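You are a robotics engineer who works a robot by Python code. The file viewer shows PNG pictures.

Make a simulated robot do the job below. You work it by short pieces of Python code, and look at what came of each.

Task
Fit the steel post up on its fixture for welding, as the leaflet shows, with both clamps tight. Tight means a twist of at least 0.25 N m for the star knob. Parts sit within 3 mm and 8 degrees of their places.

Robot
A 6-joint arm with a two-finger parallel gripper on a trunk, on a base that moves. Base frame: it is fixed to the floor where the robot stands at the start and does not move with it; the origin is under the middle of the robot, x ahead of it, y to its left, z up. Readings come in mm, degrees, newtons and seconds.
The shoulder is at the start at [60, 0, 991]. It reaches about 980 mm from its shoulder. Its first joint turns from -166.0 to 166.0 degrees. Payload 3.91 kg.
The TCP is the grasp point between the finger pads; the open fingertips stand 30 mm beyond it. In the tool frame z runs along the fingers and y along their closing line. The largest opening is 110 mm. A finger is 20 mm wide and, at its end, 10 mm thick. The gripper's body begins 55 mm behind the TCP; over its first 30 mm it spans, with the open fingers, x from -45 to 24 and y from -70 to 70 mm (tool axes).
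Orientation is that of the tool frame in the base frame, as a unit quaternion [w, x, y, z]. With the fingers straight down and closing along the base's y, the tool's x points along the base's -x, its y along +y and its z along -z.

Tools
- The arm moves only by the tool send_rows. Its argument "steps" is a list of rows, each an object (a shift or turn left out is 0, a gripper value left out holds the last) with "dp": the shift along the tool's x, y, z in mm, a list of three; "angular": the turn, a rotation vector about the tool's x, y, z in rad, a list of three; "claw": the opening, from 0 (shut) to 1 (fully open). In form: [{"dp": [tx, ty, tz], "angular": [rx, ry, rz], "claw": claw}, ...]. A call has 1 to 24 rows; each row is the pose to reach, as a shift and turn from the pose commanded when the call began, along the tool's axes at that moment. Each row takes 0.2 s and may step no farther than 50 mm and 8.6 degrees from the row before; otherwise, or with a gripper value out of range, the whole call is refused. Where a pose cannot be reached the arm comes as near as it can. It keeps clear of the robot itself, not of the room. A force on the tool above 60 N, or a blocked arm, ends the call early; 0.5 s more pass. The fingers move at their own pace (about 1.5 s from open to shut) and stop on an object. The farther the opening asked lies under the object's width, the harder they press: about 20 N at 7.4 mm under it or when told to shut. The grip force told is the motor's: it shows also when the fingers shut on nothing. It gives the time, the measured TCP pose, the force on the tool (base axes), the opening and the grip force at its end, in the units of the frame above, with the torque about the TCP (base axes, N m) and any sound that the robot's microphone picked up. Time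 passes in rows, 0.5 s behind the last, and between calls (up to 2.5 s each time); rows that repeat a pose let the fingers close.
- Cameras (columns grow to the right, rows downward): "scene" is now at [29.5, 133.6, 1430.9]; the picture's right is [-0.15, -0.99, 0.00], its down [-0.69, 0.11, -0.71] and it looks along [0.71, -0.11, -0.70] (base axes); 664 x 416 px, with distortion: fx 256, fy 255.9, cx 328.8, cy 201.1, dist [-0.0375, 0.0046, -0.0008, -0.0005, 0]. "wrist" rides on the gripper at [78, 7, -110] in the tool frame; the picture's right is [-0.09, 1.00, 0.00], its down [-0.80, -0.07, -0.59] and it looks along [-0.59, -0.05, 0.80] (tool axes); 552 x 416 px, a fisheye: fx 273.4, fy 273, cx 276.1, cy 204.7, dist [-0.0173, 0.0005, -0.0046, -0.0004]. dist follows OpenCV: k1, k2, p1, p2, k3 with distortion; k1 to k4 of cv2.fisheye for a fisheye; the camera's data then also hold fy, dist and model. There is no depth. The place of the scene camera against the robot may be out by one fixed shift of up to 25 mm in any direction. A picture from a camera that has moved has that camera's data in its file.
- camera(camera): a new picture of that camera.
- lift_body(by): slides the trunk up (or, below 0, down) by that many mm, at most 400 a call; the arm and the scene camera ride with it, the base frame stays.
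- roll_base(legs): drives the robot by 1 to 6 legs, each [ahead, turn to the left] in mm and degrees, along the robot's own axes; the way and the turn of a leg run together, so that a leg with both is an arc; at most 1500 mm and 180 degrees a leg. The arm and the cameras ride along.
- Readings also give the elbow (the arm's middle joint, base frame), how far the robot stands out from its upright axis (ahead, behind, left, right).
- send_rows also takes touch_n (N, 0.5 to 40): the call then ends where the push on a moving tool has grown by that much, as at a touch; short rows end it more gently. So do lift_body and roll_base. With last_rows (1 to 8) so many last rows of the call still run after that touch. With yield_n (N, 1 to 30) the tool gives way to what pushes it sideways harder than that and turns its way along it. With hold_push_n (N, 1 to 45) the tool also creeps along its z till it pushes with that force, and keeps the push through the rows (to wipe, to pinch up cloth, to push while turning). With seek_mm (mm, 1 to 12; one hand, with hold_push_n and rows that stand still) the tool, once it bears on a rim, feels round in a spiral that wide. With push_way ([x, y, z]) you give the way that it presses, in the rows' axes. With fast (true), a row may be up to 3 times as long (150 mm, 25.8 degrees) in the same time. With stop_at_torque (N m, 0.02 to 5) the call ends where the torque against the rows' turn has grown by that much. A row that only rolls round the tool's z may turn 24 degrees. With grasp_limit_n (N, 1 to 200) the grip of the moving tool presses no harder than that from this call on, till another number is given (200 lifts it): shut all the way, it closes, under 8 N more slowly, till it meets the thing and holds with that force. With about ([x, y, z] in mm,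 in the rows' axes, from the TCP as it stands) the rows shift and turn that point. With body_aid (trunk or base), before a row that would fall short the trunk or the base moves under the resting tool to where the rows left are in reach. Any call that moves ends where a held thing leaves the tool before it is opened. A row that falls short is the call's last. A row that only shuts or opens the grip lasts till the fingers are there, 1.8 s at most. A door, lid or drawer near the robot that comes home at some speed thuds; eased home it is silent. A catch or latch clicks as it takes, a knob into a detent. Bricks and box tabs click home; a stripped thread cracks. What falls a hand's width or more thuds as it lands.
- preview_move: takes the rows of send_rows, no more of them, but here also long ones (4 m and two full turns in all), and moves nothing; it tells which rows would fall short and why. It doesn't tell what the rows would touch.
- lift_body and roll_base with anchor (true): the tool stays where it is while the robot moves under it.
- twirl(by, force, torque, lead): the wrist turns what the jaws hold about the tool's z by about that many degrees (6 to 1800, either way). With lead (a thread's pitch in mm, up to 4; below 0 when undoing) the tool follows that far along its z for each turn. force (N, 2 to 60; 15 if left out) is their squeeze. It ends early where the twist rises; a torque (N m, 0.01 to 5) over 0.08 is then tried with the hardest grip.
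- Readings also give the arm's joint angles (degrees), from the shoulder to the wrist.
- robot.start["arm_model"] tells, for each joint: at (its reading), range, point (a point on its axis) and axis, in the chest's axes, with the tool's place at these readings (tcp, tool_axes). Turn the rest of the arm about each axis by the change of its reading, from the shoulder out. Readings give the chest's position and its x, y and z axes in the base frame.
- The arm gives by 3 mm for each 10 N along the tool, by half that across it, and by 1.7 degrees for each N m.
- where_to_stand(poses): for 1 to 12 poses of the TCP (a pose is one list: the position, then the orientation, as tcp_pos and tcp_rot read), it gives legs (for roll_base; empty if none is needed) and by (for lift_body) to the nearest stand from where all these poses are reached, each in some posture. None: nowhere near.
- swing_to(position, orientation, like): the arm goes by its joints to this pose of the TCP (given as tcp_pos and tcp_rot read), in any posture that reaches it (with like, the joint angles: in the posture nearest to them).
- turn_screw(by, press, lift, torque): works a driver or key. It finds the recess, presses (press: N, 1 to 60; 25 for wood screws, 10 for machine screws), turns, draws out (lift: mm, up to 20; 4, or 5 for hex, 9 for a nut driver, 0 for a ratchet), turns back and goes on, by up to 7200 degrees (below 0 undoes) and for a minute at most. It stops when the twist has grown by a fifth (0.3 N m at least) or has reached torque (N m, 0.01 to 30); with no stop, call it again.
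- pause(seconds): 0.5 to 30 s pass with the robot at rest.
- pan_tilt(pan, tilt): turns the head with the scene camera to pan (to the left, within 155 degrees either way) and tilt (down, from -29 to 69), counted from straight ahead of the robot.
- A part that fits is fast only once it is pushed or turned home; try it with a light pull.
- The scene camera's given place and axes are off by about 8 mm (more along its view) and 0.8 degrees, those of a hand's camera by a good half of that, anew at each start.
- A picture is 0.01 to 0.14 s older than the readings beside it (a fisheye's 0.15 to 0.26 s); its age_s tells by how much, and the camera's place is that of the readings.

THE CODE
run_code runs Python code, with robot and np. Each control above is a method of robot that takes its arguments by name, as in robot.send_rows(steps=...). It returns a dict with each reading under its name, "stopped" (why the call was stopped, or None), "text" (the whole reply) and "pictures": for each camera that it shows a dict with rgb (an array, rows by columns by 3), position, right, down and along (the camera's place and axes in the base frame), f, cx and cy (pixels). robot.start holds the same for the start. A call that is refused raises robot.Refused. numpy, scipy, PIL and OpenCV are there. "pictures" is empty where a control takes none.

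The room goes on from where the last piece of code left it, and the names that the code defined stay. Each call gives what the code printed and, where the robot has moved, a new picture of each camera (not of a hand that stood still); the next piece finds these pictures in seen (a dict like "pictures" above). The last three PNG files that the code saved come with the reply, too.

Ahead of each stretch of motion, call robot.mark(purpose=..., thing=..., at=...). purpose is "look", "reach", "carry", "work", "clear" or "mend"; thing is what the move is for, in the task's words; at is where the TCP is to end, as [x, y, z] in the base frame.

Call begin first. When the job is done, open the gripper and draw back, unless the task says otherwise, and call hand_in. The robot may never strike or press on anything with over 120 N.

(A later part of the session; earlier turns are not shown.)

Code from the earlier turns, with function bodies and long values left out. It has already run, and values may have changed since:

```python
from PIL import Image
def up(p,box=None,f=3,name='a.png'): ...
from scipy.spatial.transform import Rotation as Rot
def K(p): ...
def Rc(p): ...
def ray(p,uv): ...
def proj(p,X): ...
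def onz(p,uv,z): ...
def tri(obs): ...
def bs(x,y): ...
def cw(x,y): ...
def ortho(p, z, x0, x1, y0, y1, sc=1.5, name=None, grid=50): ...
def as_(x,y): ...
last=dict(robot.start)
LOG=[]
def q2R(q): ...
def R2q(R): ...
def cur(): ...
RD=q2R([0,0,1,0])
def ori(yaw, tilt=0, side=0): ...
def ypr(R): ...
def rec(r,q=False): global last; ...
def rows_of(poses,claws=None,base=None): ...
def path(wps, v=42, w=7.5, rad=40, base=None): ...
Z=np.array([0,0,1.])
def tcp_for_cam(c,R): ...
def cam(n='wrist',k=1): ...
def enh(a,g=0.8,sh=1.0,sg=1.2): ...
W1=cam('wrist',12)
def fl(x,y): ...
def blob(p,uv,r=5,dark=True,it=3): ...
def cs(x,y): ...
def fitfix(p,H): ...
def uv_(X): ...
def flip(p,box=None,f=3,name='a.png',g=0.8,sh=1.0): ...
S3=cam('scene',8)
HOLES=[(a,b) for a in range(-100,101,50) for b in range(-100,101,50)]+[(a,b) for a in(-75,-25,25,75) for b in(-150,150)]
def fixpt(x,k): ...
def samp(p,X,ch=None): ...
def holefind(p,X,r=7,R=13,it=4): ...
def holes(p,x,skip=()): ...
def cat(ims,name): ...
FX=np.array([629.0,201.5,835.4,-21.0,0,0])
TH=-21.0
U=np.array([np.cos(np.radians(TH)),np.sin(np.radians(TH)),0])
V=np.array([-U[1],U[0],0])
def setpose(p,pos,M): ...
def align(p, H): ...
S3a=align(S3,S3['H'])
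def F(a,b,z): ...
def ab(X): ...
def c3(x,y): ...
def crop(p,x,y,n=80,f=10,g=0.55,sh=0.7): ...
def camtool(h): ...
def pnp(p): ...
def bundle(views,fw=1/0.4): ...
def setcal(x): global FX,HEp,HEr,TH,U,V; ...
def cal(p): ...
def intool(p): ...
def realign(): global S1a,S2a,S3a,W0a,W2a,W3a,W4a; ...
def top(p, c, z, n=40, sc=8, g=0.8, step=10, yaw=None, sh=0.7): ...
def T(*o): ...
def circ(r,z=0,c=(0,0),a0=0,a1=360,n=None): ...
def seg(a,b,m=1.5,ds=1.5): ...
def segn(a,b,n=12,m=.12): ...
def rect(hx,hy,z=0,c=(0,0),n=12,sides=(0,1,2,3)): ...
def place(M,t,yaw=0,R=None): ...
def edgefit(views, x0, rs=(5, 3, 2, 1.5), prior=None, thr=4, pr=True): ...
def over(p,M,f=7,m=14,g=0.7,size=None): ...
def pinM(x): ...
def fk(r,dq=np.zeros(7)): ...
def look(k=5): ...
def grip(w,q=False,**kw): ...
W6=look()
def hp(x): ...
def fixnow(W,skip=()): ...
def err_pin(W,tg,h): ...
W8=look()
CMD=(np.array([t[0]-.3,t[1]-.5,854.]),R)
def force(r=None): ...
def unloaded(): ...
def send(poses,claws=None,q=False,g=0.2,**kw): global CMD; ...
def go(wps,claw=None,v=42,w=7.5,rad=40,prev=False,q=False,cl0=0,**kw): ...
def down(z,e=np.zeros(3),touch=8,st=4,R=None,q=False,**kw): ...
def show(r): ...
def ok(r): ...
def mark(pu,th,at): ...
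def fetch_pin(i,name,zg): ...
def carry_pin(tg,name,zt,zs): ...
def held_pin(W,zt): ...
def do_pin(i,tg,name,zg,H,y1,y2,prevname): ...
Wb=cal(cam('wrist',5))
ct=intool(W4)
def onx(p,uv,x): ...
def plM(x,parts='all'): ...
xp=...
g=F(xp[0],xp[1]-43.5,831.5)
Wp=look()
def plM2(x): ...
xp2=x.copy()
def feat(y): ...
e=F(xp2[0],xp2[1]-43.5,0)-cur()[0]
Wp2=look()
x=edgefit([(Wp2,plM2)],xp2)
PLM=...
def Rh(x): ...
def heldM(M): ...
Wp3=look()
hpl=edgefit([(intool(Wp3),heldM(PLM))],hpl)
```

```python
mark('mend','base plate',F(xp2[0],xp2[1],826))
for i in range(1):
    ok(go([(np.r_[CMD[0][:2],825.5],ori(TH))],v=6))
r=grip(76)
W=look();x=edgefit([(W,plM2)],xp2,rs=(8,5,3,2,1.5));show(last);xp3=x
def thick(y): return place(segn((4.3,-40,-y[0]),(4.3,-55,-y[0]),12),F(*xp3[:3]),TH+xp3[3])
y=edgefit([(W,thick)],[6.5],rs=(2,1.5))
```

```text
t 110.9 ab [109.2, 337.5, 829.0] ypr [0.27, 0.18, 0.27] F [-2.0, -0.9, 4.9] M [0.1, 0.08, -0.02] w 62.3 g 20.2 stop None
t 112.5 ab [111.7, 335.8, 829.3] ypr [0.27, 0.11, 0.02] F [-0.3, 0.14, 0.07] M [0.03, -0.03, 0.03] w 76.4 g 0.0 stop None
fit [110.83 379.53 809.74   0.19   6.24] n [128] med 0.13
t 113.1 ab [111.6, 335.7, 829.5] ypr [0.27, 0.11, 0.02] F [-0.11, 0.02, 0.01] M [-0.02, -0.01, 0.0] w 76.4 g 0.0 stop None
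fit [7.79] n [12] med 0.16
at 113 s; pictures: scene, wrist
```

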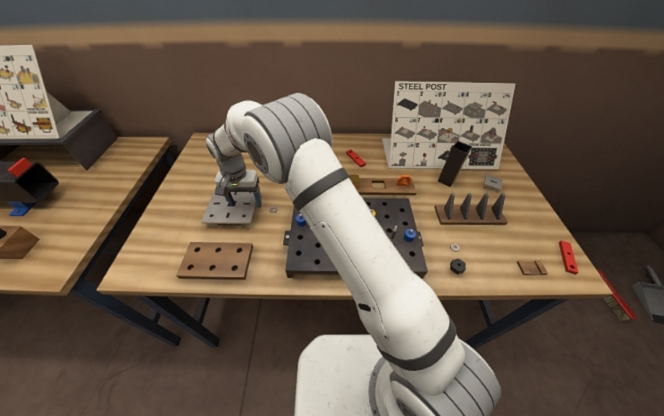

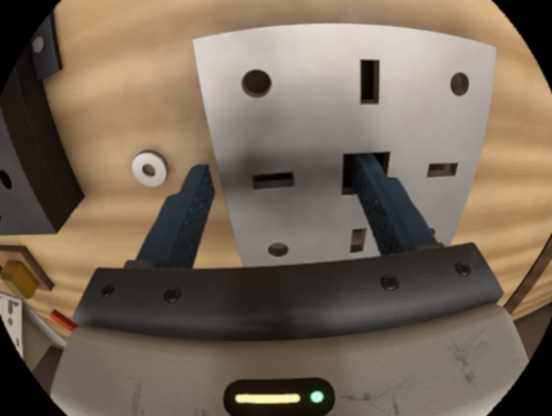

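```python
CMD=unloaded()
mark('mend','base plate',F(xp3[0],xp3[1],823))
ok(go([(np.r_[CMD[0][:2],852],None),(F(xp3[0],xp3[1],852),ori(TH+.2))],claw=0,cl0=3,v=14,rad=8))
W=look();x=edgefit([(W,plM2)],xp3,rs=(8,5,3,2,1.5));show(last);flip(W)
e=F(x[0],x[1],0)-cur()[0];e[2]=0;print(e@U,e@V,ab(CMD[0]))
```

```text
t 114.9 ab [109.2, 380.6, 850.2] ypr [-0.08, 0.11, 0.02] F [-0.6, 0.3, 0.8] M [0.01, 0.0, 0.0] w 0.0 g 15.1 stop None
fit [109.83 380.63 809.88   0.24   6.2 ] n [144] med 0.15
t 115.4 ab [109.2, 380.6, 850.1] ypr [-0.09, 0.2, 0.16] F [-0.06, -0.08, -0.11] M [-0.01, -0.01, -0.01] w 0.0 g 15.1 stop None
0.6706043780534798 0.08333242229592096 [110.53 379.74 851.59]
at 115 s; pictures: scene, wrist, a.png
```

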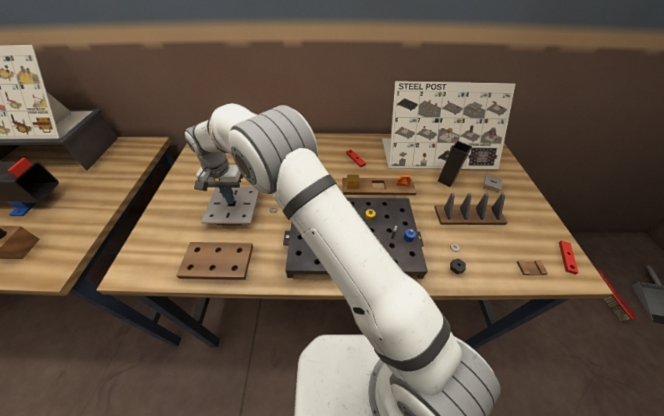

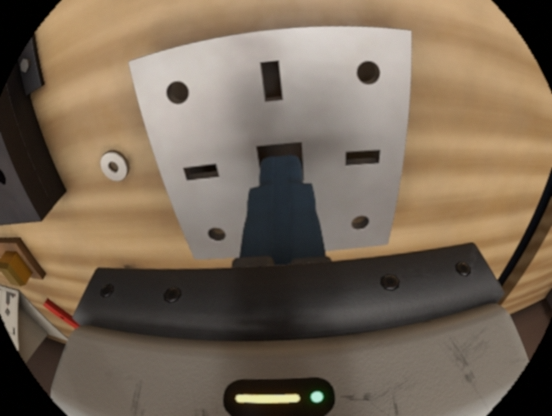

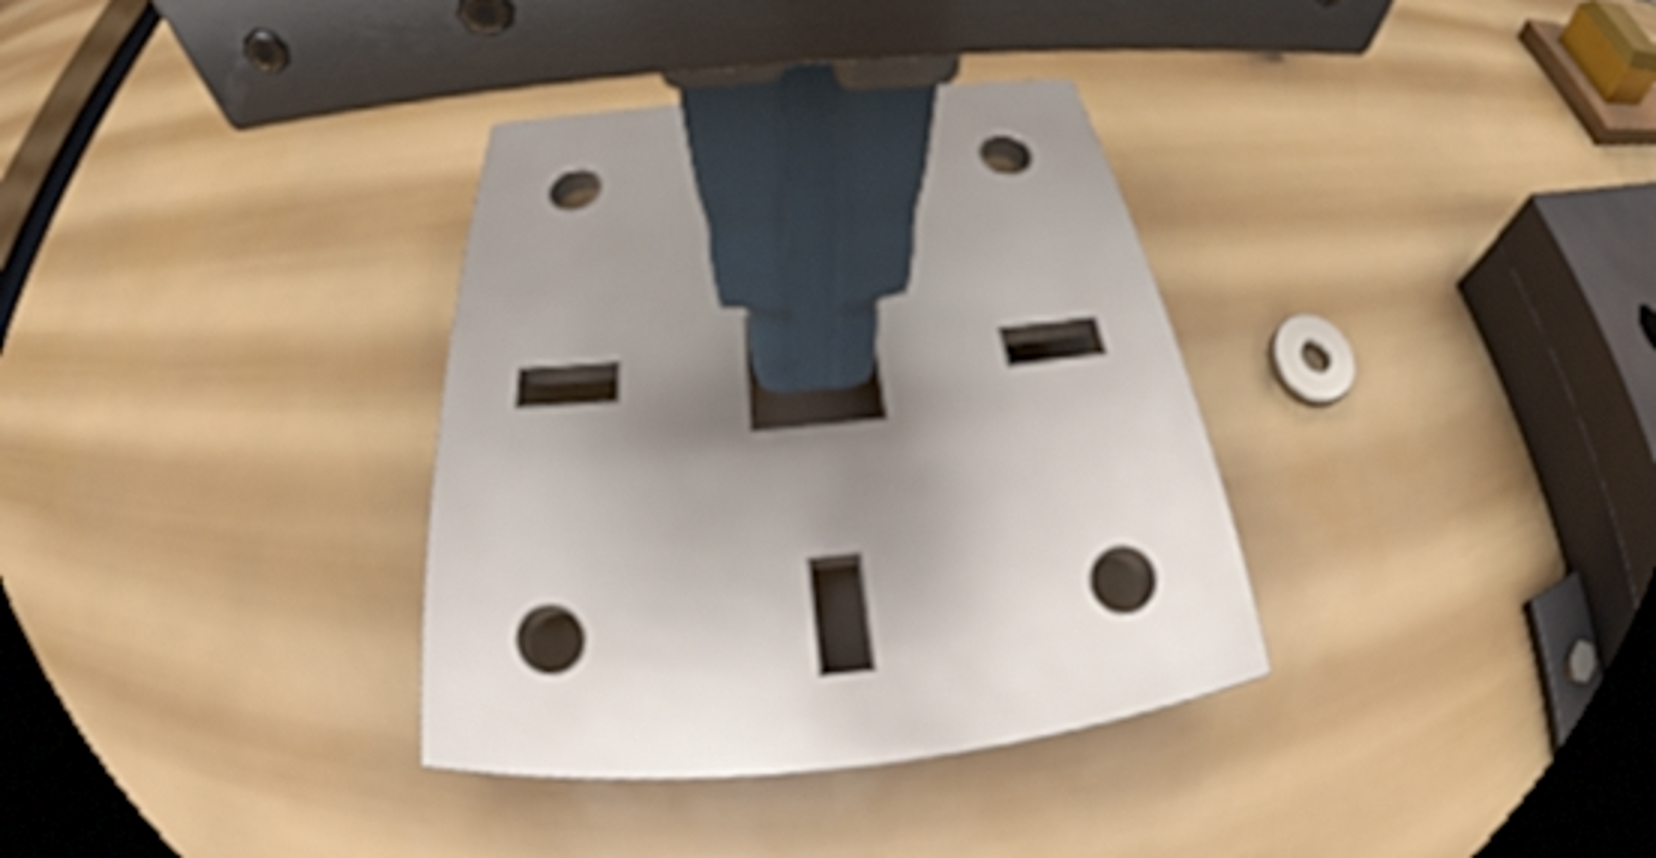

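```python
r=down(827,e*.3,touch=5,st=5);ok(r)
r=grip(24)
r=go([(CMD[0]-Z*10,None)],v=3)
W=look();show(last)
PLM=np.vstack([rect(75,75,n=30,sides=(2,)),segn((-75,75,0),(40,75,0),25),segn((-75,-75,0),(40,-75,0),25),circ(6.22,c=(-50,-50),n=24),circ(6.22,c=(-50,50),n=24),rect(10.3,4.3,c=(-48.1,0),n=6)])
hpl=edgefit([(intool(W),heldM(PLM))],[0,0,cur()[0][2]-809.8,0,0,0],rs=(8,5,3,2,1.5))
```

```text
t 116.9 ab [108.4, 380.6, 824.0] ypr [-0.08, 0.23, 0.04] F [0.6, 0.9, -0.2] M [0.02, 0.02, 0.0] w 0.0 g 15.3 stop None
t 122.0 ab [108.5, 380.4, 823.8] ypr [-0.08, 0.11, 0.02] F [-0.63, -1.08, -0.01] M [-0.02, 0.0, 0.01] w 4.1 g 0.0 stop None
t 123.2 ab [108.5, 380.4, 823.8] ypr [-0.08, 0.23, 0.04] F [-0.9, -0.3, 17.5] M [-0.13, 0.27, 0.03] w 4.1 g 0.1 stop None
t 123.8 ab [108.4, 380.3, 823.8] ypr [-0.08, 0.23, 0.04] F [-1.72, -1.31, 16.7] M [-0.1, 0.16, 0.04] w 4.1 g 0.1 stop None
fit [-0.78  0.09 14.44  0.26  0.06 -0.02] n [152] med 0.17
at 124 s; pictures: scene, wrist
```

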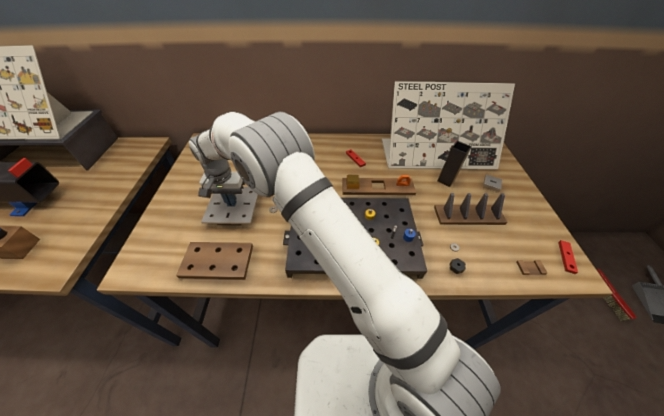

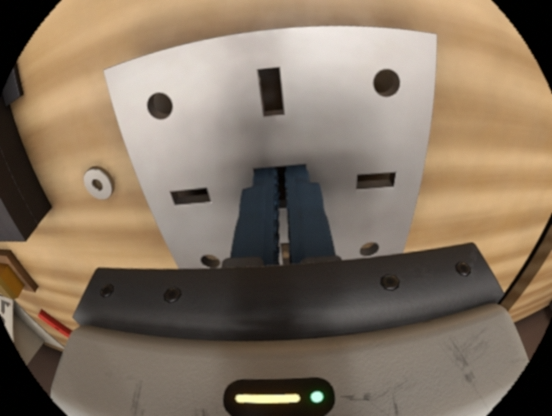

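```python
mark('carry','base plate',F(0,0,862))
ok(go([(CMD[0]+Z*28,None)],v=7))
W=look();show(last);hpl=edgefit([(intool(W),heldM(PLM))],hpl,rs=(8,5,3,2,1.5));print(ab(CMD[0]))
```

```text
t 125.9 ab [109.9, 381.2, 837.4] ypr [-0.31, 0.11, 0.02] F [0.4, 0.4, -13.0] M [0.02, 0.02, 0.0] w 4.1 g 0.0 stop None
t 126.5 ab [109.9, 381.2, 837.0] ypr [0.03, 0.11, 0.02] F [0.07, -0.16, -12.56] M [0.0, -0.02, 0.01] w 4.1 g 0.0 stop None
fit [-0.82  0.11 14.45  0.24  0.   -0.03] n [152] med 0.18
[110.21 380.14 844.51]
at 127 s; pictures: scene, wrist
```

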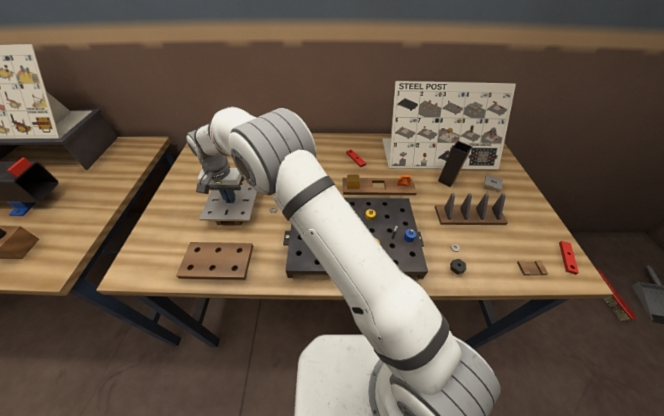

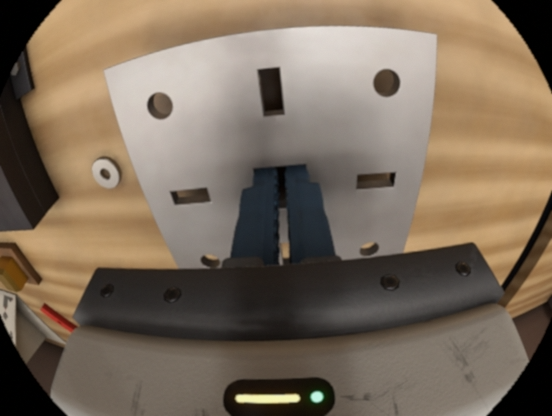

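```python
wps=[(np.r_[CMD[0][:2],926],None),(F(-.8,0,922),ori(TH-.24)),(F(-.8,0,889),None)]
print(len(path(wps,24,7.5,35,CMD)))
ok(go(wps,v=24,rad=35))
W=look();show(last);hpl=edgefit([(intool(W),heldM(PLM))],hpl,rs=(8,5,3,2,1.5));flip(W)
def err_held(W,h,tg,yaw=0):
    x=W['fx'];t,R=W['tcp'];c=t+R.apply(h[:3]);e=fixpt(x,tg)-c
    Rw=R*Rh(h);d=(Rot.from_euler('z',x[3]+yaw,degrees=True).inv()*Rw).as_euler('ZYX',degrees=True)
    print('err ab',np.array([e@U,e@V,e[2]]),'part yaw,pitch,roll',d);return e,d
fixnow(W);e,d=err_held(W,hpl,(0,0,23))
```

```text
23
t 134.0 ab [-2.6, 0.6, 882.9] ypr [0.03, 0.11, 0.02] F [-0.8, -0.2, -12.8] M [0.0, -0.01, 0.01] w 4.1 g 0.0 stop None
t 134.6 ab [-2.2, 1.0, 882.8] ypr [0.03, 0.11, 0.02] F [-0.06, -0.1, -12.8] M [-0.03, 0.0, 0.0] w 4.1 g 0.0 stop None
fit [-0.67  0.1  14.06  0.09  0.07 -0.07] n [152] med 0.12
fixture 6 [-0.97  0.28  0.64  0.16 -0.08  0.1 ] 0.053
err ab [  0.47  -1.28 -20.46] part yaw,pitch,roll [-0.04 -0.04 -0.04]
at 135 s; pictures: scene, wrist, a.png
```

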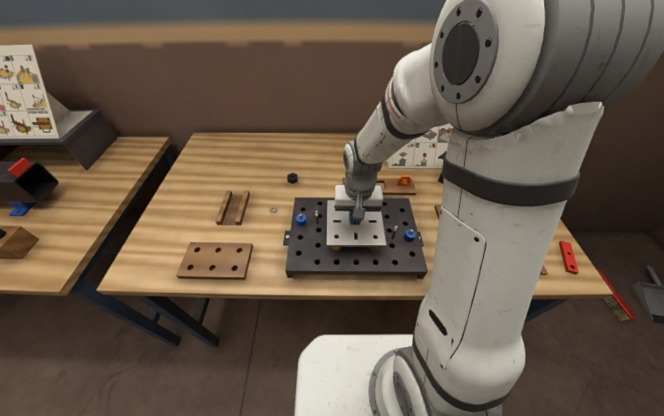

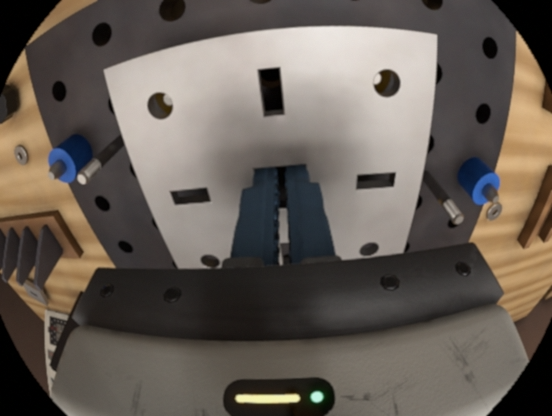

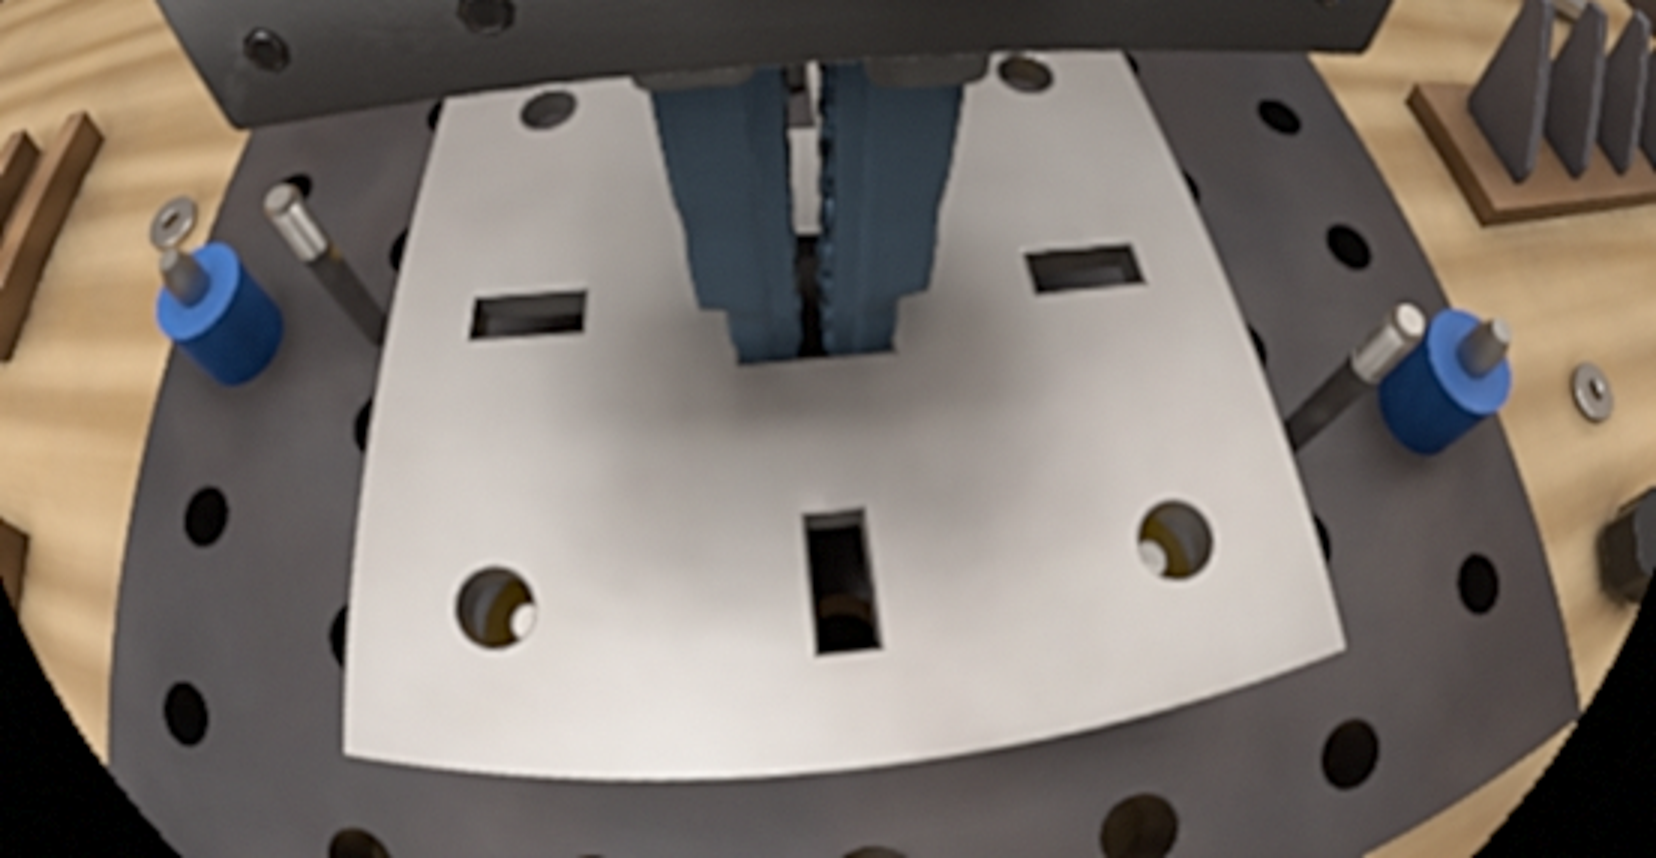

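```python
print(ab(CMD[0]))
r=down(861,e*.85,touch=16,st=4)
W=look();show(last);hpl=edgefit([(intool(W),heldM(PLM))],hpl);fixnow(W);e,d=err_held(W,hpl,(0,0,23));flip(W)
```

```text
[ -1.13   0.13 888.55]
t 138.8 ab [-1.3, -1.8, 862.3] ypr [0.03, 0.11, 0.02] F [0.3, -1.9, 9.8] M [-0.01, 0.25, 0.04] w 4.1 g 0.2 stop None
t 139.4 ab [-1.3, -1.8, 862.3] ypr [0.03, 0.11, 0.02] F [0.12, -0.99, 7.46] M [-0.01, 0.17, -0.03] w 4.1 g 0.0 stop None
fit [-0.65  0.03 14.1   0.01 -0.08 -0.04] n [151] med 0.11
fixture 6 [ 2.55  3.66 -1.51 -0.33  2.52 -2.2 ] 2.535
err ab [ 2.65  7.   -2.11] part yaw,pitch,roll [ 0.37 -0.19 -0.02]
at 140 s; pictures: scene, wrist, a.png
```

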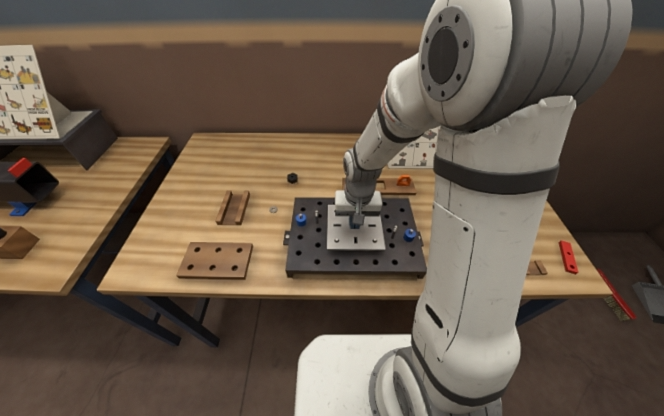

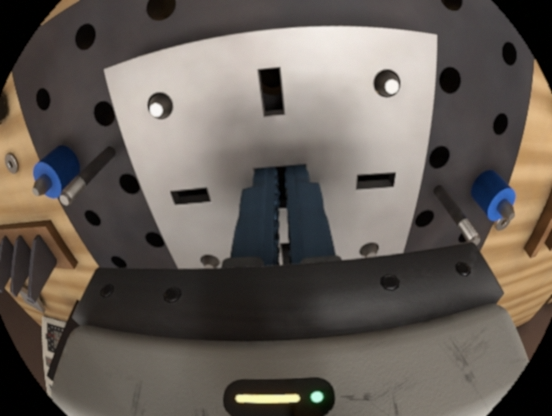

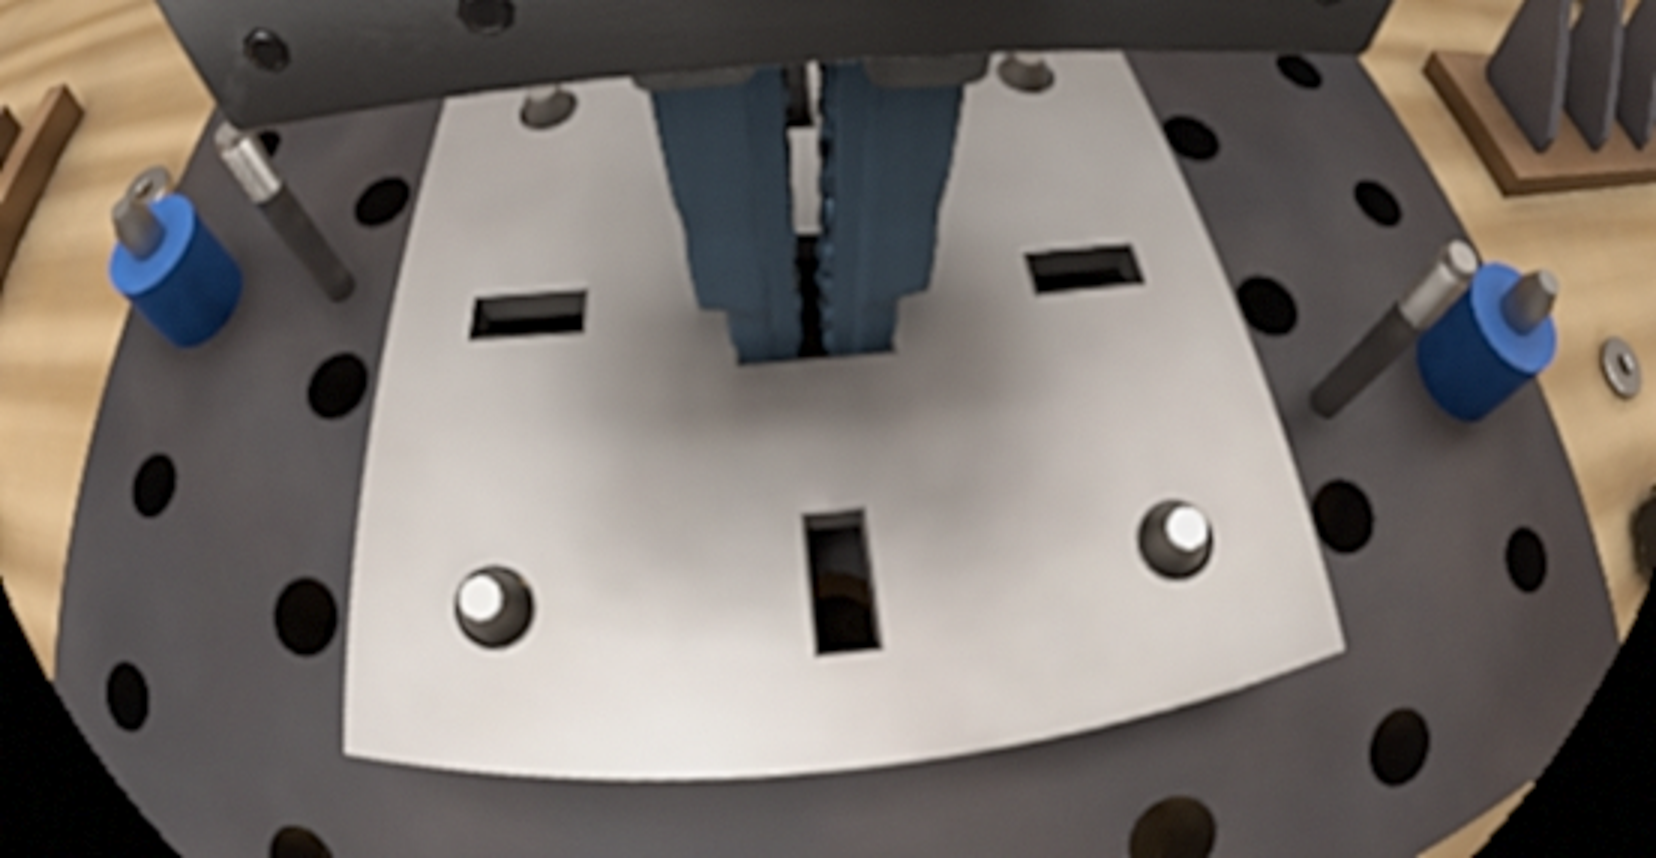

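```python
SK=[k for k in HOLES if abs(k[0])<=50 and abs(k[1])<=50]+[(25,150),(-25,-150)]
fixnow(W,SK);e,d=err_held(W,hpl,(0,0,23));Wpl=W
cat([top(W2a,F(-55,-616,0),791,70,5),top(W3a,F(-55,-616,0),791,70,5)],'a.png')
cB=onz(S3a,(355.5,157),791);print(ab(cB))
cat([top(S3a,cB,791,70,4),top(S1a,cB,791,70,4),top(cal(W1),cB,791,70,4)],'b.png')
Wpa=align(W,W['H'])
print('studL',T((Wpa,fl(227,130)),(align(Wb,holes(Wb,FX)[0]),fl(1125,314))))
print('studR',T((Wpa,fl(1461,257)),(align(W8,W8['H']),fl(1380,640)),(align(W6,W6['H']),fl(1249,668))))
print('heel tip',T((Wpa,fl(1544,281)),(S3a,proj(S3a,F(-25,-150,861)))))
```

```text
fixture 5 [-0.65 -1.48 -0.33  0.16 -0.01  0.07] 0.051
err ab [ 0.55  0.14 -0.89] part yaw,pitch,roll [-0.12 -0.19 -0.02]
[367.4  -30.44 791.  ]
studL (array([ 24.63, 104.88, 877.29]), array([0., 0.]))
studR (array([ -24.72, -105.23,  876.34]), array([0.3, 0.2, 0.4]))
heel tip (array([ -24.18, -150.44,  859.91]), array([0.1, 0. ]))
at 140 s; pictures: a.png, b.png
```

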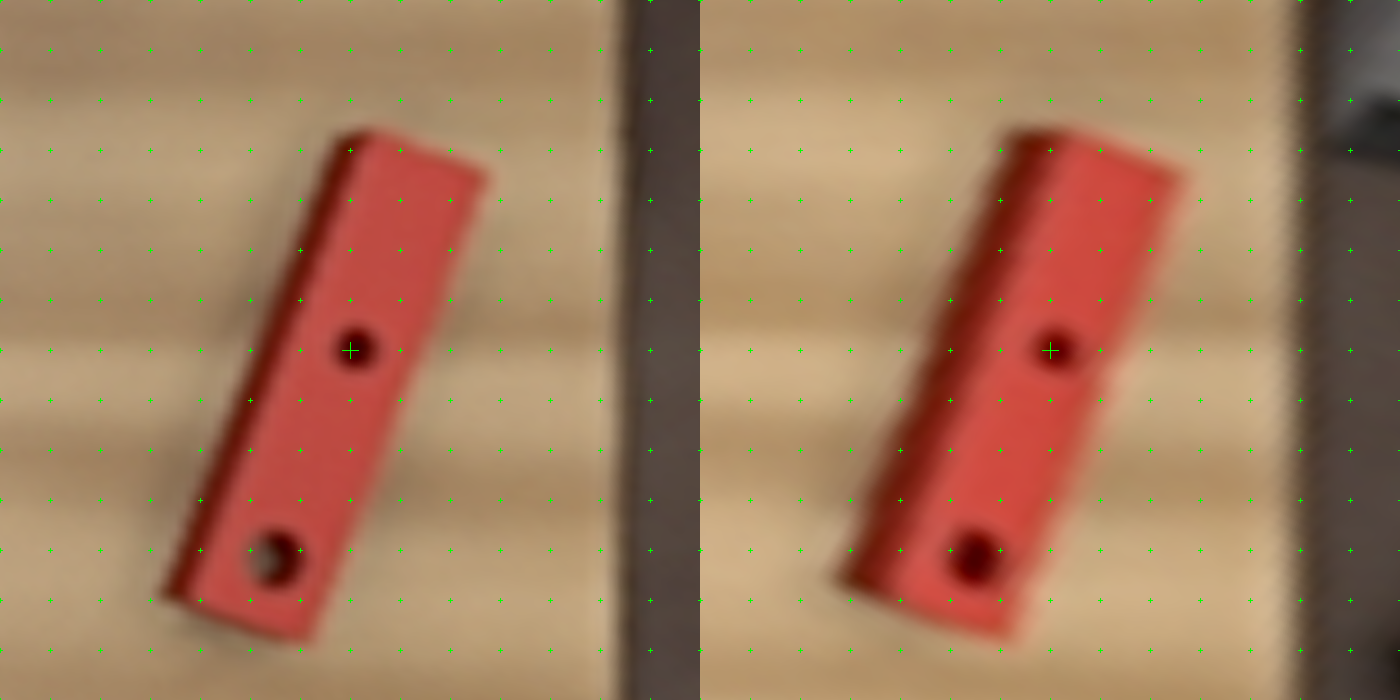

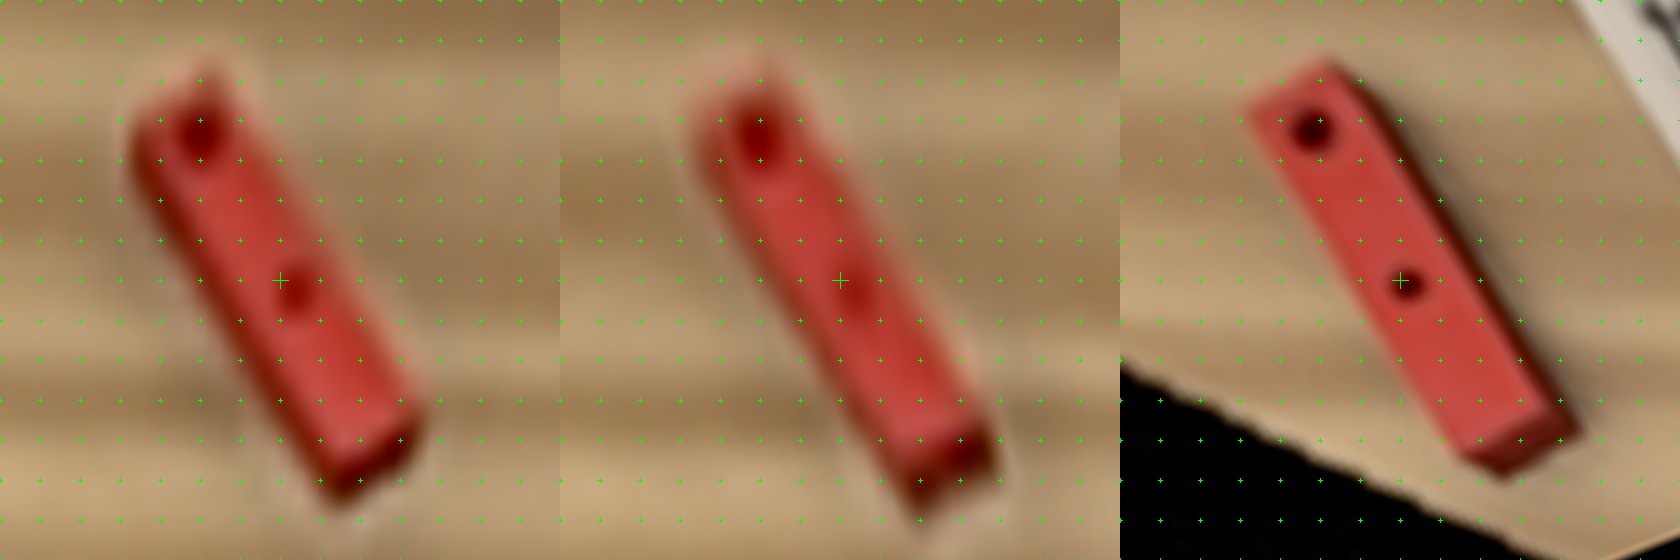

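```python
print('leaflet corner',ab(onz(S3a,(390,166.5),781)),ab(onz(S3a,(382,138),781)),ab(onz(W3a,fl(620,203),781)))
print('top corner',T((S3a,(394.5,81)),(S1a,(354,88))))
print('rail',onx(ct,(73,318),24),onx(ct,(502,296),24))
gB=F(365,-34,813)
go([(np.r_[CMD[0][:2],930],None),(gB+Z*100,ori(TH+31)),(gB,None)],prev=True)
```

```text
leaflet corner [ 324.71 -159.95  781.  ] [ 510.72 -153.85  781.  ] [ 316.44 -152.78  781.  ]
top corner (array([ 458.9 , -148.86, 1045.76]), array([0.2, 0.1]))
rail [ 24.   -52.63 -75.33] [ 24.    52.4  -76.05]
15 every row is in reach
at 142 s; pictures: scene, wrist
```

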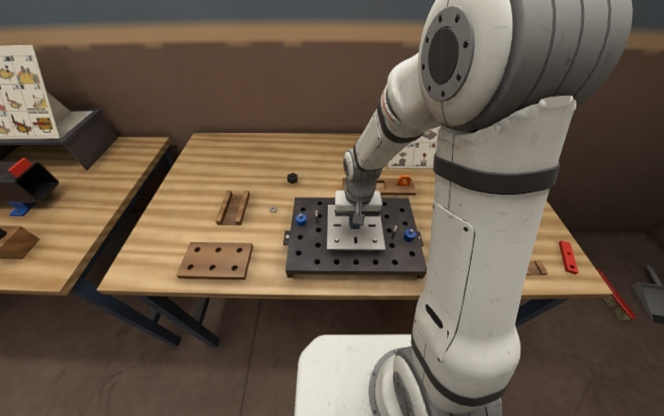

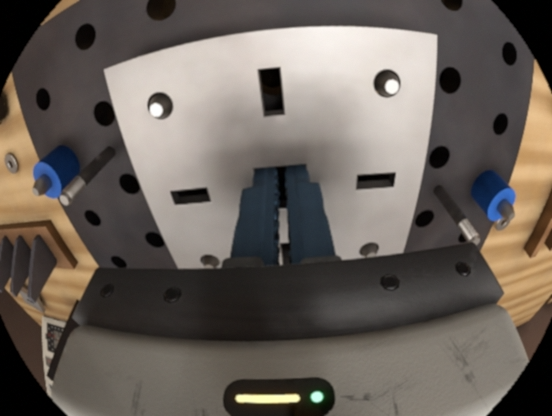

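```python
mark('clear','base plate',np.r_[CMD[0][:2],915])
r=grip(0);CMD=unloaded()
mark('reach','red strap clamp',gB)
ok(go([(np.r_[CMD[0][:2],930],None),(gB+Z*95,ori(TH+31)),(gB+Z*30,None)],claw=46,cl0=4,rad=35))
STM=np.vstack([segn((-58,13,0),(42,13,0),30),segn((-58,-13,0),(42,-13,0),30),segn((42,-13,0),(42,13,0)),segn((-58,-13,0),(-58,13,0)),circ(4.5,n=24),circ(6.2,c=(-45,0),n=24)])
def onT(M): return lambda x:place(M,F(*x[:3]),TH+x[3])
W=look();flip(W);xs=edgefit([(W,onT(STM))],[365,-34,791,-149],rs=(7,5,3,2,1.5));over(W,onT(STM)(xs),size=800).save('b.png');show(last)
```

```text
t 142.7 ab [-1.5, 1.2, 860.0] ypr [0.03, 0.23, 0.04] F [0.08, -0.28, 1.97] M [0.03, -0.02, 0.03] w 0.0 g 15.5 stop None
t 145.8 ab [365.0, -36.3, 841.4] ypr [30.77, -0.33, 0.14] F [-0.1, -0.2, 0.6] M [-0.01, -0.01, -0.02] w 46.0 g 0.1 stop None
fit [ 347.68  -45.56  821.35 -143.63] n [13] med 0.18
t 146.4 ab [365.0, -36.3, 841.4] ypr [30.77, -0.22, 0.13] F [-0.12, 0.01, 0.02] M [0.02, 0.02, 0.01] w 46.0 g 0.0 stop None
at 146 s; pictures: scene, wrist, a.png, b.png
```

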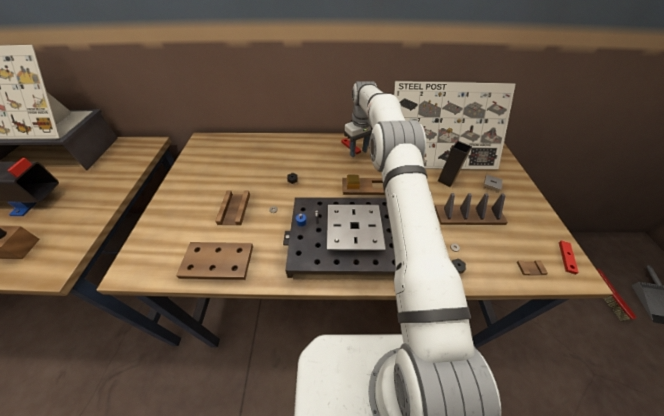

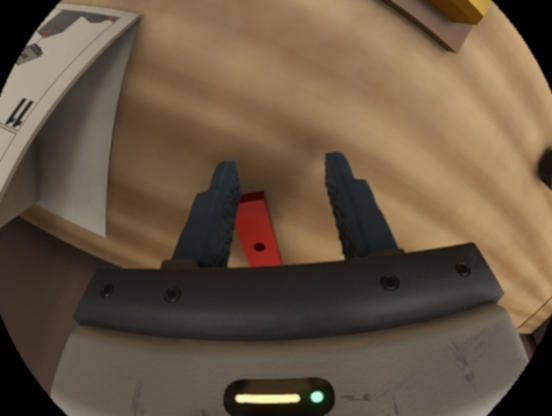

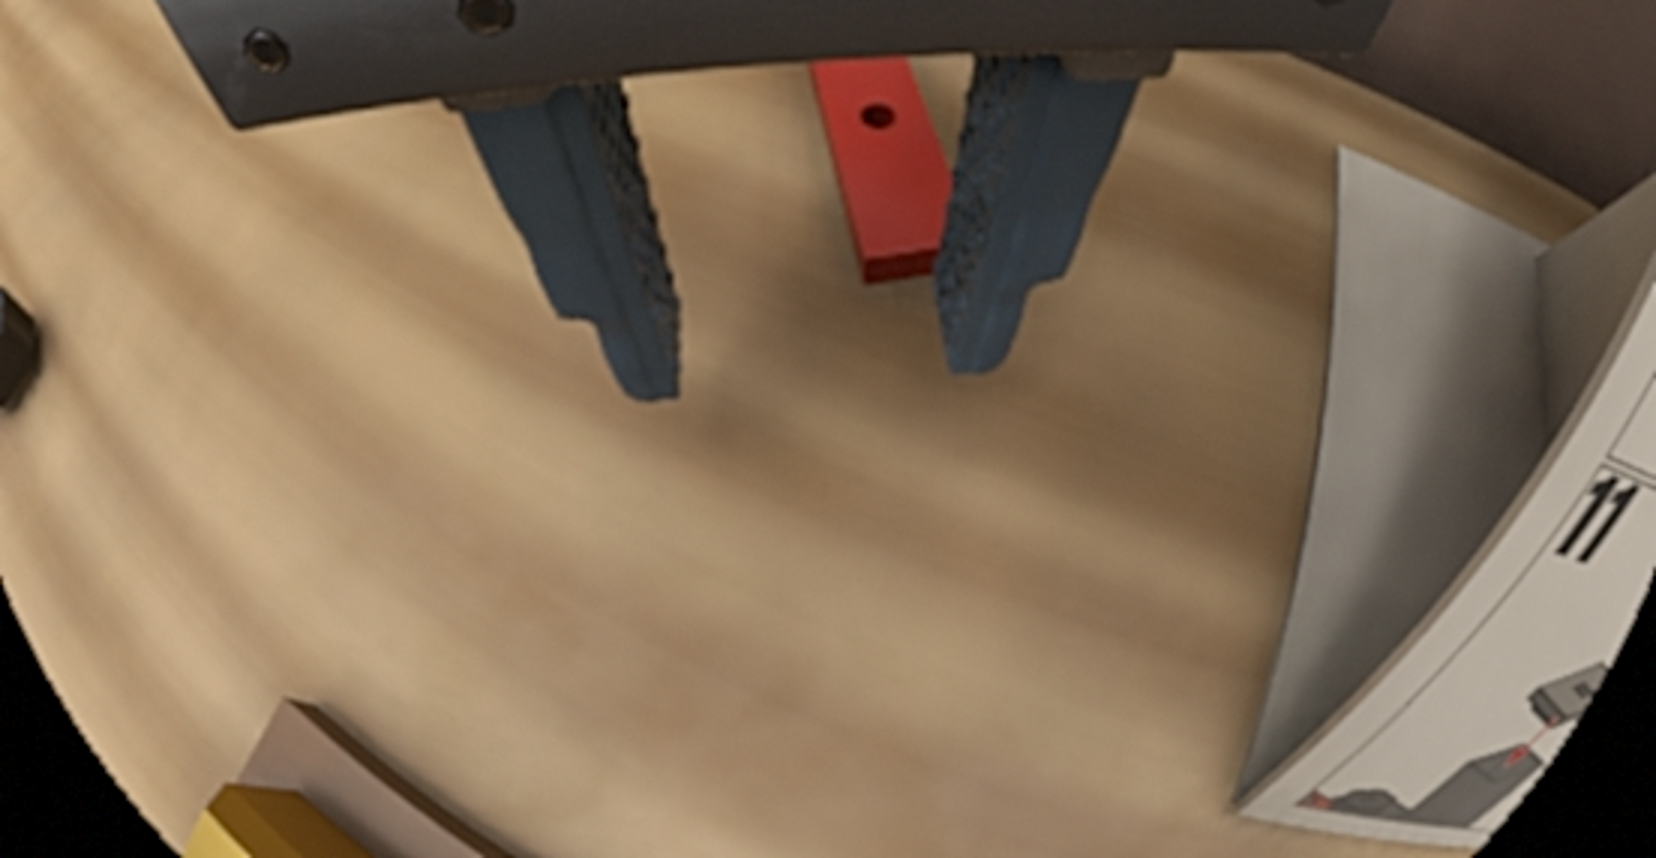

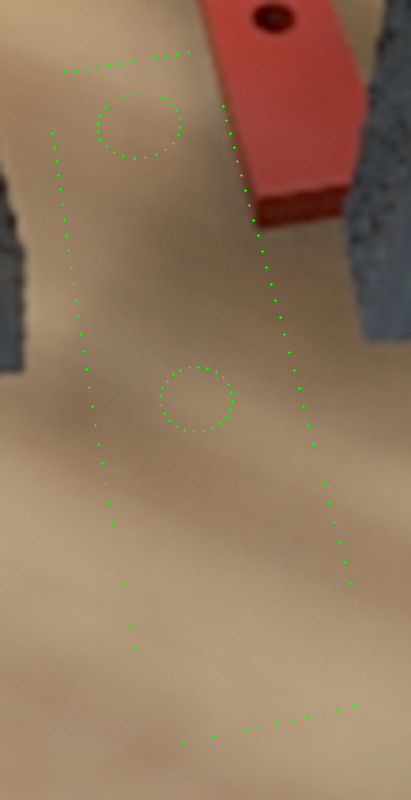

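```python
S4=cam('scene',8);S4a=dict(S3a);S4a['rgb']=S4['rgb']
a=Image.fromarray(enh(S3['rgb'])).crop((325,115,425,205)).resize((800,720),Image.BICUBIC)
b=Image.fromarray(enh(S4['rgb'])).crop((325,115,425,205)).resize((800,720),Image.BICUBIC)
cat([a,b],'a.png')
print(LOG[-2]['text']);print(LOG[-3]['joint angles'])
print(ab(onz(W,fl(878,116),791)),ab(onz(W,fl(863,258),791)),ab(onz(W,fl(812,65),791)))
print('leaflet corner',ab(onz(W,fl(1232,812),781)))
for p,R in path([(F(0,0,930),None),(gB+Z*95,ori(TH+31)),(gB+Z*30,None)],42,7.5,35,(F(0,0,860),ori(TH))):print(ab(p))
```

```text
time_s: 145.8
tcp_pos: [960.3, 28.3, 841.4]
tcp_rot: [-0.003, -0.08, 0.997, 0.001]
force: [-0.1, -0.2, 0.6]
moment: [-0.01, -0.01, -0.02]
width: 46.0
grasp_force: 0.1
joint angles: [-3.5, 67.0, 0.0, 39.0, 0.0, 74.3, -26.7]
elbow: [610.9, 136.5, 1112.1]
joints allow a turn about the tool's z of: [190.0, -140.0]
trunk travel left (down, up): [-416.0, 194.0]
robot x, y, heading: [188.1, 274.8, -21.0]
stands out: [856.0, 260.0, 263.0, 263.0]
chest position: [190.3, 274.6, 989.8]
chest axes: [[0.9331, -0.3596, -0.0002], [0.3596, 0.9331, 0.0], [0.0002, 0.0, 1.0]]
head pan, tilt: [0.0, 48.1]
[-12.9, 18.3, 0.0, 129.7, 0.0, 31.8, 13.5]
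[441.7  -18.13 791.  ] [399.17 -32.34 791.  ] [452.36   5.84 791.  ]
leaflet corner [ 314.72 -150.41  781.  ]
[  0.     0.   878.23]
[  2.75  -0.26 911.75]
[ 25.71  -2.4  927.76]
[ 65.29  -6.08 926.07]
[105.54  -9.83 923.64]
[145.8  -13.58 921.21]
[186.05 -17.33 918.79]
[226.31 -21.08 916.36]
[266.57 -24.83 913.93]
[306.82 -28.58 911.51]
[345.48 -32.18 907.57]
[364.23 -33.93 884.8 ]
[365.   -34.   857.18]
[365. -34. 843.]
at 146 s; pictures: a.png
```

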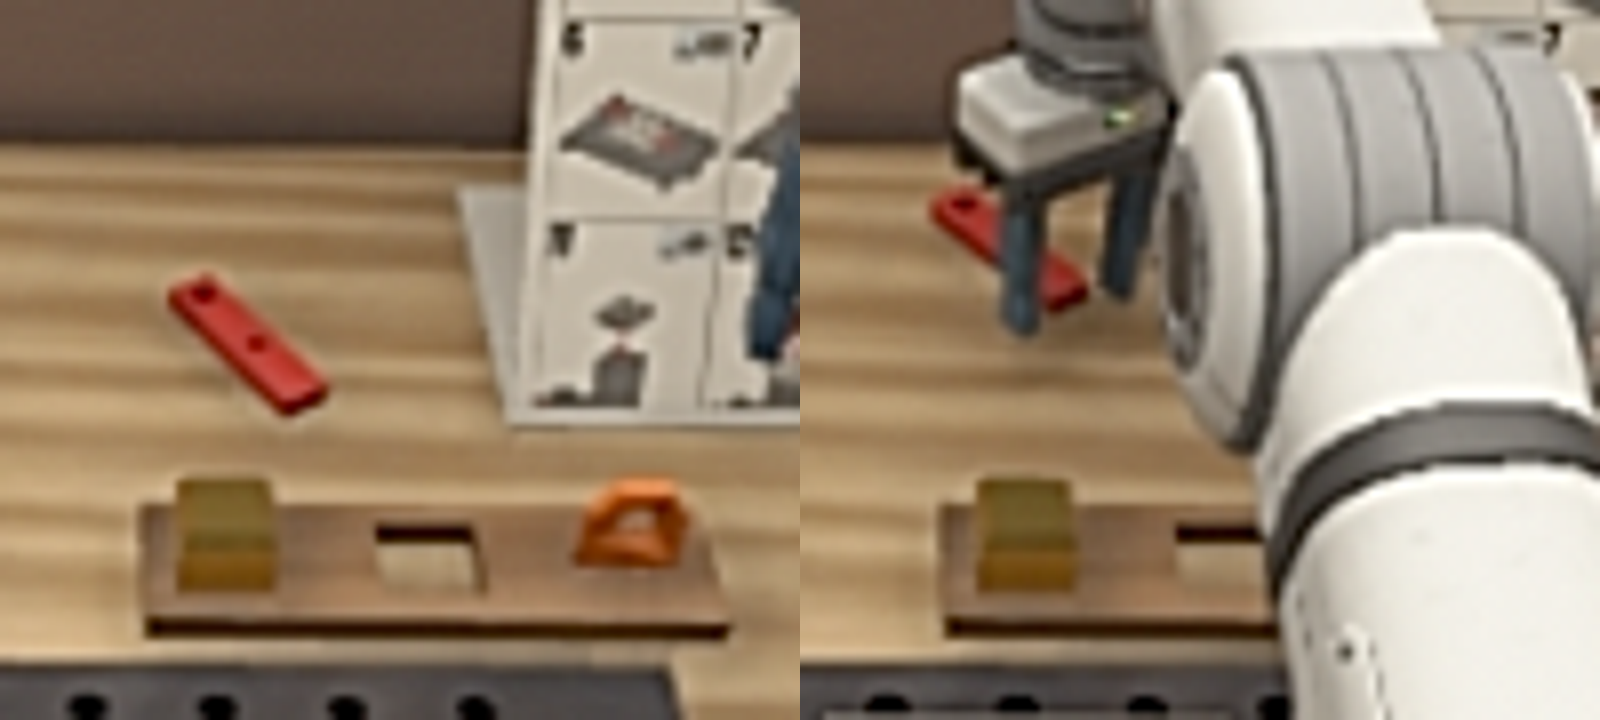

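```python
M1=np.vstack([segn((-20,-13,0),(42,-13,0),30),segn((-20,13,0),(12,13,0),15),segn((42,-13,0),(42,6,0)),circ(4.5,n=24)])
xs=edgefit([(W,onT(M1))],[441.7,-18.1,791,-145],rs=(5,3,2,1.5),prior=[9,9,.1,9]);over(W,onT(M1)(xs),size=600).save('b.png')
for tl in (16,19,22):
    R=ori(TH+xs[3]+180,tl);g=F(xs[0],xs[1],786.5)-R.apply([0,0,30])
    go([(g+Z*25,R),(g,None)],prev=True)
    print(tl,np.linalg.norm(g+Z*25-R.apply([0,0,205])-[246,253,990]))
```

```text
fit [ 440.35  -18.25  791.01 -146.96] n [81] med 0.26
5 every row is in reach
16 770.2370279810679
5 every row is in reach
19 759.9273933258422
6 every row is in reach
22 749.8247605172479
at 146 s; pictures: scene, wrist, b.png
```

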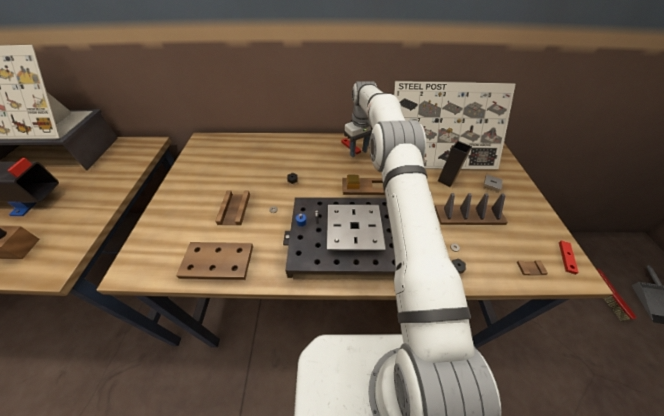

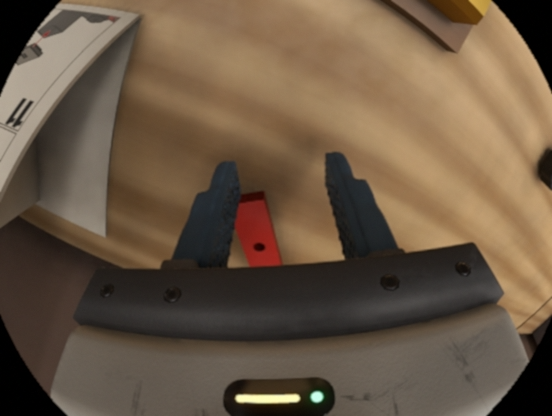

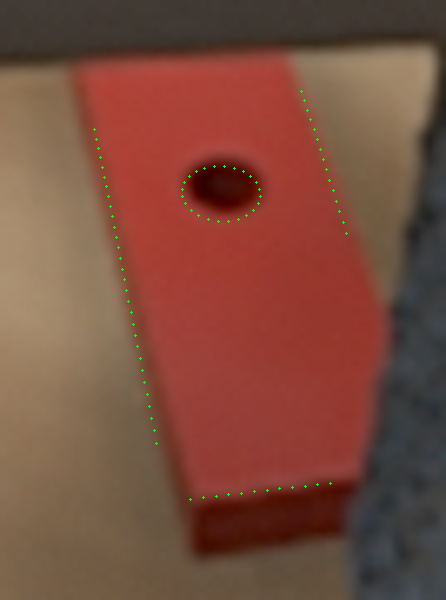

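```python
TL=21;yw=TH+34;R=ori(yw,TL);dirv=np.array([np.cos(np.radians(yw)),np.sin(np.radians(yw)),0])
g=F(441.5,-18.1,785.5)+dirv*5-R.apply([0,0,30])
mark('reach','red strap clamp',g)
ok(go([(g+Z*20,R)],v=14,w=4))
W=look();flip(W)
def stM(x,d):
    return place(np.vstack([segn((-d[0],d[2],0),(d[1],d[2],0),30),segn((-d[0],-d[2],0),(d[1],-d[2],0),30),segn((d[1],-d[2],0),(d[1],d[2],0)),segn((-d[0],-d[2],0),(-d[0],d[2],0)),circ(d[3],n=24),circ(d[4],c=(-45,0),n=24)]),F(*x[:3]),TH+x[3])
y=edgefit([(W,lambda y:stM(y[:4],y[4:]))],[441.5,-18.1,791,-146,58,43.5,12.5,4.5,6.2],rs=(5,3,2,1.5),prior=[9,9,2,9,2,2,1,1,1]);over(W,stM(y[:4],y[4:]),size=800).save('b.png');show(last)
```

```text
t 148.3 ab [435.5, -24.2, 831.8] ypr [33.87, 20.73, -0.15] F [0.1, -0.2, 0.5] M [0.01, 0.01, 0.0] w 46.0 g 0.0 stop None
fit [ 440.61  -18.47  791.13 -144.33   58.63   42.99   12.89    4.49    5.91] n [132] med 0.08
t 148.8 ab [435.6, -24.4, 831.4] ypr [33.87, 20.73, -0.15] F [0.05, 0.07, -0.14] M [0.02, 0.02, 0.02] w 46.0 g 0.1 stop None
at 149 s; pictures: scene, wrist, a.png, b.png
```

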